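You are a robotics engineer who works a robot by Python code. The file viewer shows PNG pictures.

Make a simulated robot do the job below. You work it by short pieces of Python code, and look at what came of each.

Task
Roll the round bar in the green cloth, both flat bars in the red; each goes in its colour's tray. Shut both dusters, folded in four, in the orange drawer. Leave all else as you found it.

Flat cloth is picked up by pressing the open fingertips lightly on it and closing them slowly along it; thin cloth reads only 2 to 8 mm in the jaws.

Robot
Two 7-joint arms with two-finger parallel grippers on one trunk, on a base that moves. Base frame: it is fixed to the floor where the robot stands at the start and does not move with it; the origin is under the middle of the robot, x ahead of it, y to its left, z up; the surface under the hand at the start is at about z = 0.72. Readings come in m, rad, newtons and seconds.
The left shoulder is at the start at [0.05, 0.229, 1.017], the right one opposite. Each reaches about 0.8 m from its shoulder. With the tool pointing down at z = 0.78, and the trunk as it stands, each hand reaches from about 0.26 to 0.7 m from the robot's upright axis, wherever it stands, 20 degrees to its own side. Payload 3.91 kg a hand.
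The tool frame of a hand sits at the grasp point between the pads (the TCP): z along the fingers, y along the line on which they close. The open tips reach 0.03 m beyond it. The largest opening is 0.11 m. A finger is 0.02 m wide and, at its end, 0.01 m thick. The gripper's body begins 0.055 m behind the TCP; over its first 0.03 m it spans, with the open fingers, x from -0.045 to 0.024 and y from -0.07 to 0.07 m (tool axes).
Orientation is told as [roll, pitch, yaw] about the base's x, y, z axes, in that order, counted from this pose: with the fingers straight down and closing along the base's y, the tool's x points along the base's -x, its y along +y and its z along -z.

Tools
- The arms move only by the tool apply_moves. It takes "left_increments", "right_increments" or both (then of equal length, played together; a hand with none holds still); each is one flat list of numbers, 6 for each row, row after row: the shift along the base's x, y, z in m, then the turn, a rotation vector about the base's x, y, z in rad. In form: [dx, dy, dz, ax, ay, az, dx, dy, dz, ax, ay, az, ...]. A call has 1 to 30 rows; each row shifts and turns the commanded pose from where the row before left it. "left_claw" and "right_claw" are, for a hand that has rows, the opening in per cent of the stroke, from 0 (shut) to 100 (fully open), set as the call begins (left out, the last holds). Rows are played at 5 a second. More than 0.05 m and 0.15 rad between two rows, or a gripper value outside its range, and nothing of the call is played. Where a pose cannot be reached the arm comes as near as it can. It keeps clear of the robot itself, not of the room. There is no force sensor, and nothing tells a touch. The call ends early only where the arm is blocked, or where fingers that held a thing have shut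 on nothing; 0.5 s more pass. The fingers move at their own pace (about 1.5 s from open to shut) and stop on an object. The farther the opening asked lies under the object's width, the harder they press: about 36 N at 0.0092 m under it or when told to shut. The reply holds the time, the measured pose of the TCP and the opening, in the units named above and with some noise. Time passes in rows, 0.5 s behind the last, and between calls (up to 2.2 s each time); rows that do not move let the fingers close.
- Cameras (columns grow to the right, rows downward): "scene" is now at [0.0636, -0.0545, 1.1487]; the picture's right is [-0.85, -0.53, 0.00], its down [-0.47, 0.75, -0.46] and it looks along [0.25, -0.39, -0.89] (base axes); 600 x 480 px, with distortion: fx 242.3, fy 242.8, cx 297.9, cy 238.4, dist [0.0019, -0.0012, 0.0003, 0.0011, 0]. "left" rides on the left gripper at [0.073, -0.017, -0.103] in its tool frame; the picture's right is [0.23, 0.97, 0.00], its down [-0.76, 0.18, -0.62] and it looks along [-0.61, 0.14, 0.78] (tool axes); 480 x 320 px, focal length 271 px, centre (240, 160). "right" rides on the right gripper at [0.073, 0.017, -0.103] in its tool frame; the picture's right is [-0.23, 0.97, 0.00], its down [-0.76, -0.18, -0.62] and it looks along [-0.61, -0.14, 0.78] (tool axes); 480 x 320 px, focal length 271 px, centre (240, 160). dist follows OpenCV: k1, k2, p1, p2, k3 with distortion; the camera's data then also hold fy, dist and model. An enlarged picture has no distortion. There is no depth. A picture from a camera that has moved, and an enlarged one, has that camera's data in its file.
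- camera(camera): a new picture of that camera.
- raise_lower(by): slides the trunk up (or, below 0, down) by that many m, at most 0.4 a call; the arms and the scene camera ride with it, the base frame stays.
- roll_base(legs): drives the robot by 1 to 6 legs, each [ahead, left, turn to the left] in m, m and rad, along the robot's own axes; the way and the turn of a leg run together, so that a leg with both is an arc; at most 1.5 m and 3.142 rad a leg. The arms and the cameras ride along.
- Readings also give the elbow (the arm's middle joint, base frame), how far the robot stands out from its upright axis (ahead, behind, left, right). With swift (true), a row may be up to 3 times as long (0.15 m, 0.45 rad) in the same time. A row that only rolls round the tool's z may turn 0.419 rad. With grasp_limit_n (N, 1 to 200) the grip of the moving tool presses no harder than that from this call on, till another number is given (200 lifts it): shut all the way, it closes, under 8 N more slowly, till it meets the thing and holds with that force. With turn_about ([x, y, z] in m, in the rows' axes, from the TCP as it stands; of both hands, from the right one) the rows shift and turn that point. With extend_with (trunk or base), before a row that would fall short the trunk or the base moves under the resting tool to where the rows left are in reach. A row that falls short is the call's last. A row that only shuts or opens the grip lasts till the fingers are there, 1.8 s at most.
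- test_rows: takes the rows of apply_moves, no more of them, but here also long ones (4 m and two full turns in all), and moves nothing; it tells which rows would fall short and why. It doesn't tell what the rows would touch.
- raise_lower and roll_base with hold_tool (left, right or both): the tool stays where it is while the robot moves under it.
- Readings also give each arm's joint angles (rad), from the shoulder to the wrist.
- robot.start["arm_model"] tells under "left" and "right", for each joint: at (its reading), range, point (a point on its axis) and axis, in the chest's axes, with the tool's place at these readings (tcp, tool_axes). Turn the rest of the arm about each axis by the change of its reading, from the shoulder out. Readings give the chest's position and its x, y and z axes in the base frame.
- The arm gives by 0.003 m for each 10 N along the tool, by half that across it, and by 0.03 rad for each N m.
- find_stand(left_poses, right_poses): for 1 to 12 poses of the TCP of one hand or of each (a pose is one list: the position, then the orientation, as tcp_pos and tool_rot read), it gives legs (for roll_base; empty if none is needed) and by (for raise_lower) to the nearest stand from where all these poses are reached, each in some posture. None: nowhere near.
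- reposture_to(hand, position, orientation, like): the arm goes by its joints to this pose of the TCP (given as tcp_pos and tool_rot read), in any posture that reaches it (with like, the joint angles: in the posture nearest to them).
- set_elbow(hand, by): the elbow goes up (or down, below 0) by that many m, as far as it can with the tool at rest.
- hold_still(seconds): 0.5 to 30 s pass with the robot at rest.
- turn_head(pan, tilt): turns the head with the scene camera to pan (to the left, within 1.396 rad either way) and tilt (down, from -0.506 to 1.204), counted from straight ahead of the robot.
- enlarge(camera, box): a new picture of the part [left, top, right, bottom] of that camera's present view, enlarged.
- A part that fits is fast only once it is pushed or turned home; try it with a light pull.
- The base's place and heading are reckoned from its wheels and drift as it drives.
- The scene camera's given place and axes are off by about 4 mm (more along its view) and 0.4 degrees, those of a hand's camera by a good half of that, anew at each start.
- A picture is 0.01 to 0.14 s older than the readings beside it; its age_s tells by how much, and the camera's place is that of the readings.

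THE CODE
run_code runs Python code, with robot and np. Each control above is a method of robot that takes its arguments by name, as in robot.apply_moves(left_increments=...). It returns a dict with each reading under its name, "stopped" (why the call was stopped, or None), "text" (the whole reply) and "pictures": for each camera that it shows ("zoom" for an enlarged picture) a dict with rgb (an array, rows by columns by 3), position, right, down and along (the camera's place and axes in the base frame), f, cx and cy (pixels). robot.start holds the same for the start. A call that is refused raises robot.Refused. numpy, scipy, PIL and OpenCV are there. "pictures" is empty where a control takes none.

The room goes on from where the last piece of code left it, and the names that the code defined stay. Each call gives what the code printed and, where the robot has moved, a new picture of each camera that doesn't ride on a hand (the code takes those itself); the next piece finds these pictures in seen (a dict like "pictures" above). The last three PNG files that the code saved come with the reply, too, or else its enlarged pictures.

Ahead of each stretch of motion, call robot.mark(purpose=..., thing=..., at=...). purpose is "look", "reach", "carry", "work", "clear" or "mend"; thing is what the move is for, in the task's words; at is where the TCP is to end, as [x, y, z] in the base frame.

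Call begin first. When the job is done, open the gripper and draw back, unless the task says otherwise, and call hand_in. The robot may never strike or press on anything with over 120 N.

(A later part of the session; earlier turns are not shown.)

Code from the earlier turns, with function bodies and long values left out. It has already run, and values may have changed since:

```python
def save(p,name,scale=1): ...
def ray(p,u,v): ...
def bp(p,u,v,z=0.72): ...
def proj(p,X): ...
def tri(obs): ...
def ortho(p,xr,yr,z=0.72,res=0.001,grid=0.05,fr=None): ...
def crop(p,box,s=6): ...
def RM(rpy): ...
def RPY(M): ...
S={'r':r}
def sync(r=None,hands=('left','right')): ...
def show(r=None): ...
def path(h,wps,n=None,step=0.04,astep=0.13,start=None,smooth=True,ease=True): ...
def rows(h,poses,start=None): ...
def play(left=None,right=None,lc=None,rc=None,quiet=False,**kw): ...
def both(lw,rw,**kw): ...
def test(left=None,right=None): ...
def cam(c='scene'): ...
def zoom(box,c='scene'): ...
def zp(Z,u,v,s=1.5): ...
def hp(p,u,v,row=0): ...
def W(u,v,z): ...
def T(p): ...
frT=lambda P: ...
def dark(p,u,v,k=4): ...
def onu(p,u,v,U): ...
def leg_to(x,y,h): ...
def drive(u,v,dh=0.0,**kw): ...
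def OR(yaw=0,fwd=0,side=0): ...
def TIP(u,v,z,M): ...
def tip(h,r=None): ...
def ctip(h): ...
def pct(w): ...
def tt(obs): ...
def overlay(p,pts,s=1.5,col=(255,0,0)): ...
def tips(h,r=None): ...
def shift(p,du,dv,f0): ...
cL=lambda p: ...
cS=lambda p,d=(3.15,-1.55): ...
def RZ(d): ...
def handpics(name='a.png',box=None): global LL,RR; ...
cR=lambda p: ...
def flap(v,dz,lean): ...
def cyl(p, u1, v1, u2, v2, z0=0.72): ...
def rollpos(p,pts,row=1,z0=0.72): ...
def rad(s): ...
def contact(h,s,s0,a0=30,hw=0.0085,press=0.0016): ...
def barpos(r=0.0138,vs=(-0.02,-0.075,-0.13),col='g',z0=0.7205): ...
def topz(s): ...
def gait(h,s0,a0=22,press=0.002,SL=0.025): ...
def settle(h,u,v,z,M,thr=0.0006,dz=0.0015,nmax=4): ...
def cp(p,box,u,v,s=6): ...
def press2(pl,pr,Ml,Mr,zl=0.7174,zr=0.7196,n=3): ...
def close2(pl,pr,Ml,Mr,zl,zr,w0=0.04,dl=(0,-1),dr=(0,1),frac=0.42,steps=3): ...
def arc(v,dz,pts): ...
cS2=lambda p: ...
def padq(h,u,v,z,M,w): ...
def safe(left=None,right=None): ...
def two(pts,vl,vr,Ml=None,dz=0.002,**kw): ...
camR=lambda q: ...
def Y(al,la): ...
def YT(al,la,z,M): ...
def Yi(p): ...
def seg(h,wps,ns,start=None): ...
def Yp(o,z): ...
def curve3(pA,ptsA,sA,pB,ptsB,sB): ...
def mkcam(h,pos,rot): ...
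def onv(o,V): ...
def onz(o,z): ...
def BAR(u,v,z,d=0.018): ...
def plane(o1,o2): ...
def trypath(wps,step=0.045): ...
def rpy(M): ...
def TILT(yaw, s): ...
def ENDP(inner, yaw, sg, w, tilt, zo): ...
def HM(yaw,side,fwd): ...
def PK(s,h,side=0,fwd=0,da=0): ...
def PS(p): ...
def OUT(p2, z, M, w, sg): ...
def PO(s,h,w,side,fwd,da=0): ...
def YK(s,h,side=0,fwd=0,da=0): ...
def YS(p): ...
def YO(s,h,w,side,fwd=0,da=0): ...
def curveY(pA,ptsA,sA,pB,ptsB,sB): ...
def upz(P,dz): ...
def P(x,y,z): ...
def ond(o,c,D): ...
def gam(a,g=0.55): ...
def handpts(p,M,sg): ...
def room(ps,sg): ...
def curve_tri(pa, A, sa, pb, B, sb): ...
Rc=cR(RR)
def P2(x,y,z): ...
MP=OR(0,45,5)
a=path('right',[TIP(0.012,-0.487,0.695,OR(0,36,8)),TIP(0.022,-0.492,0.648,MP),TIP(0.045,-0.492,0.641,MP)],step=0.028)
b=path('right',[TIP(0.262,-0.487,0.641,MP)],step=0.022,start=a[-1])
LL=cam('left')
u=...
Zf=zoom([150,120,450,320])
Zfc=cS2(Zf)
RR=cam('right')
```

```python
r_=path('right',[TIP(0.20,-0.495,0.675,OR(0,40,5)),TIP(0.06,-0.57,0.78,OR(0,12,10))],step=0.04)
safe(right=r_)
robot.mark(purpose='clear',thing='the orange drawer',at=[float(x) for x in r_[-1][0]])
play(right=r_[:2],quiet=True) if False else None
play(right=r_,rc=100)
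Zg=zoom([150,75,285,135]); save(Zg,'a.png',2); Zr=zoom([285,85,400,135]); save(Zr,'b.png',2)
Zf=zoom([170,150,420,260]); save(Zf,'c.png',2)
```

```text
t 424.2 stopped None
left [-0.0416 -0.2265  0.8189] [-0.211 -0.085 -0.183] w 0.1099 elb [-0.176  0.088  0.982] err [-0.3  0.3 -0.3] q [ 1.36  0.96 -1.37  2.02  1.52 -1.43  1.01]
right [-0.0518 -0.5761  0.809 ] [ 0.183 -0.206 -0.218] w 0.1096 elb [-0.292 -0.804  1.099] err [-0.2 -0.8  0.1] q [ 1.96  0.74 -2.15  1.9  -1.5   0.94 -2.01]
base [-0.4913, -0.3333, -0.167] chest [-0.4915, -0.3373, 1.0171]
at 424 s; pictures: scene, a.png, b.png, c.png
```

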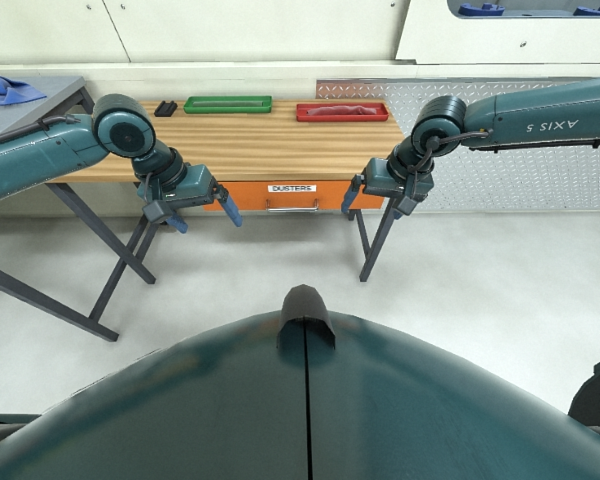

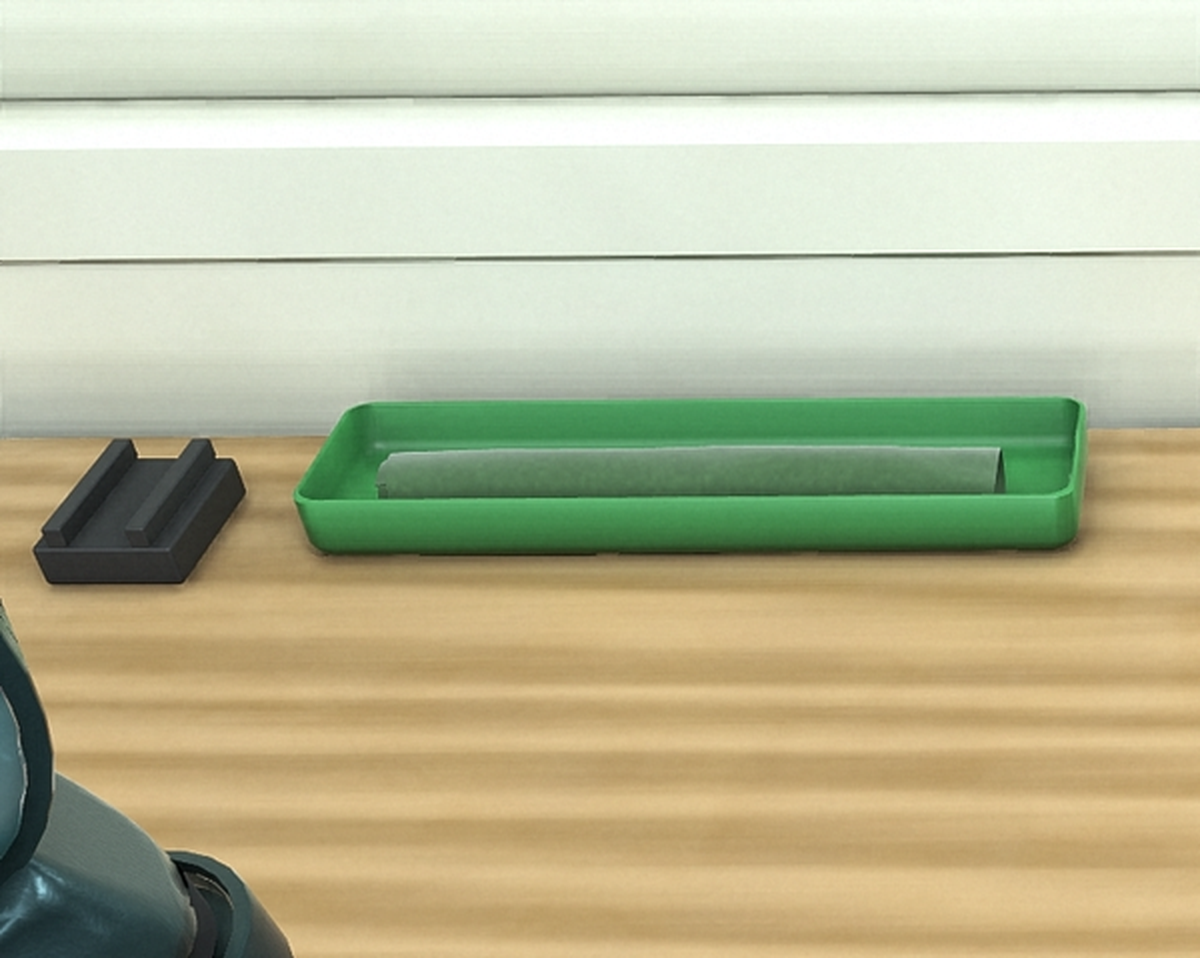

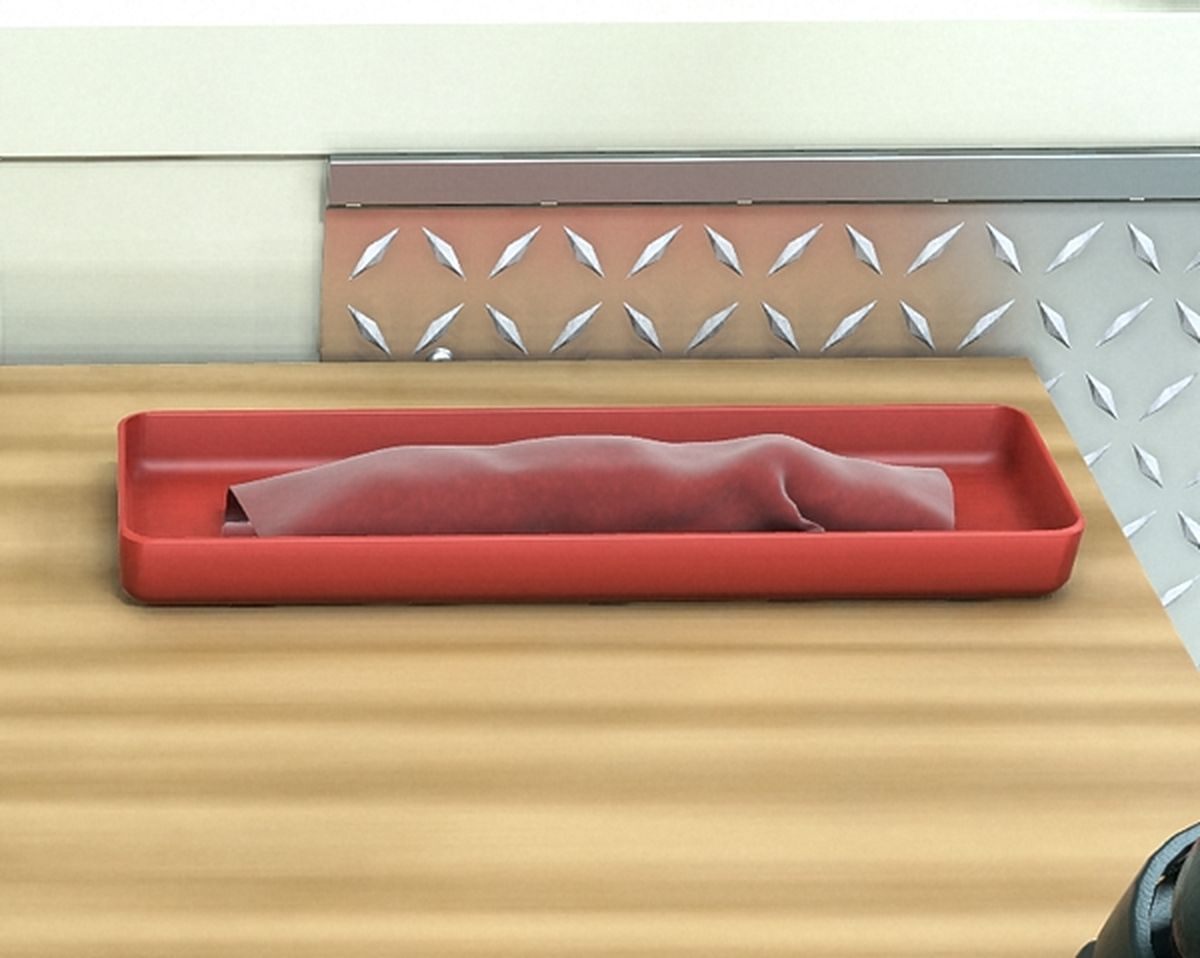

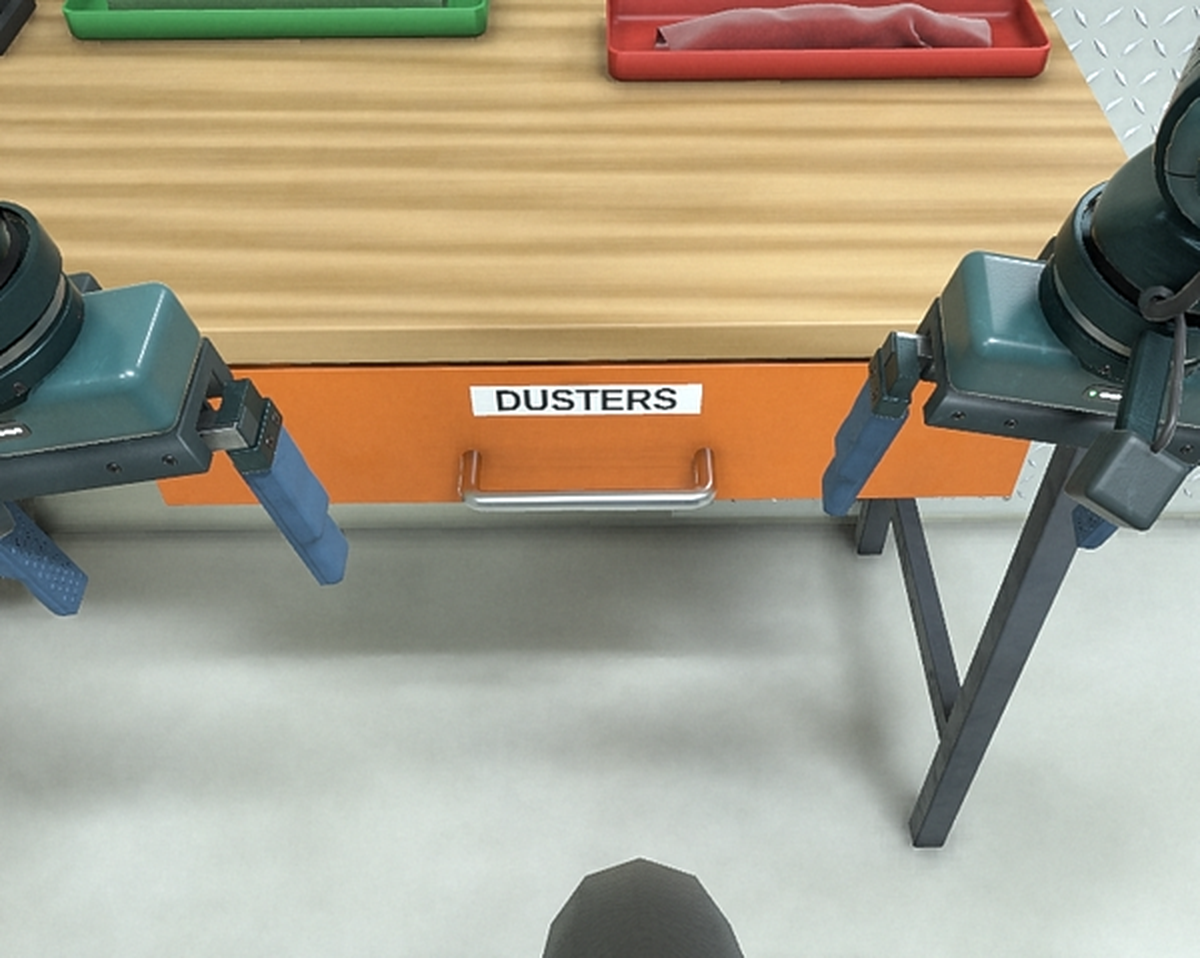

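Request:
hand_in()

```text
Handed in.
```

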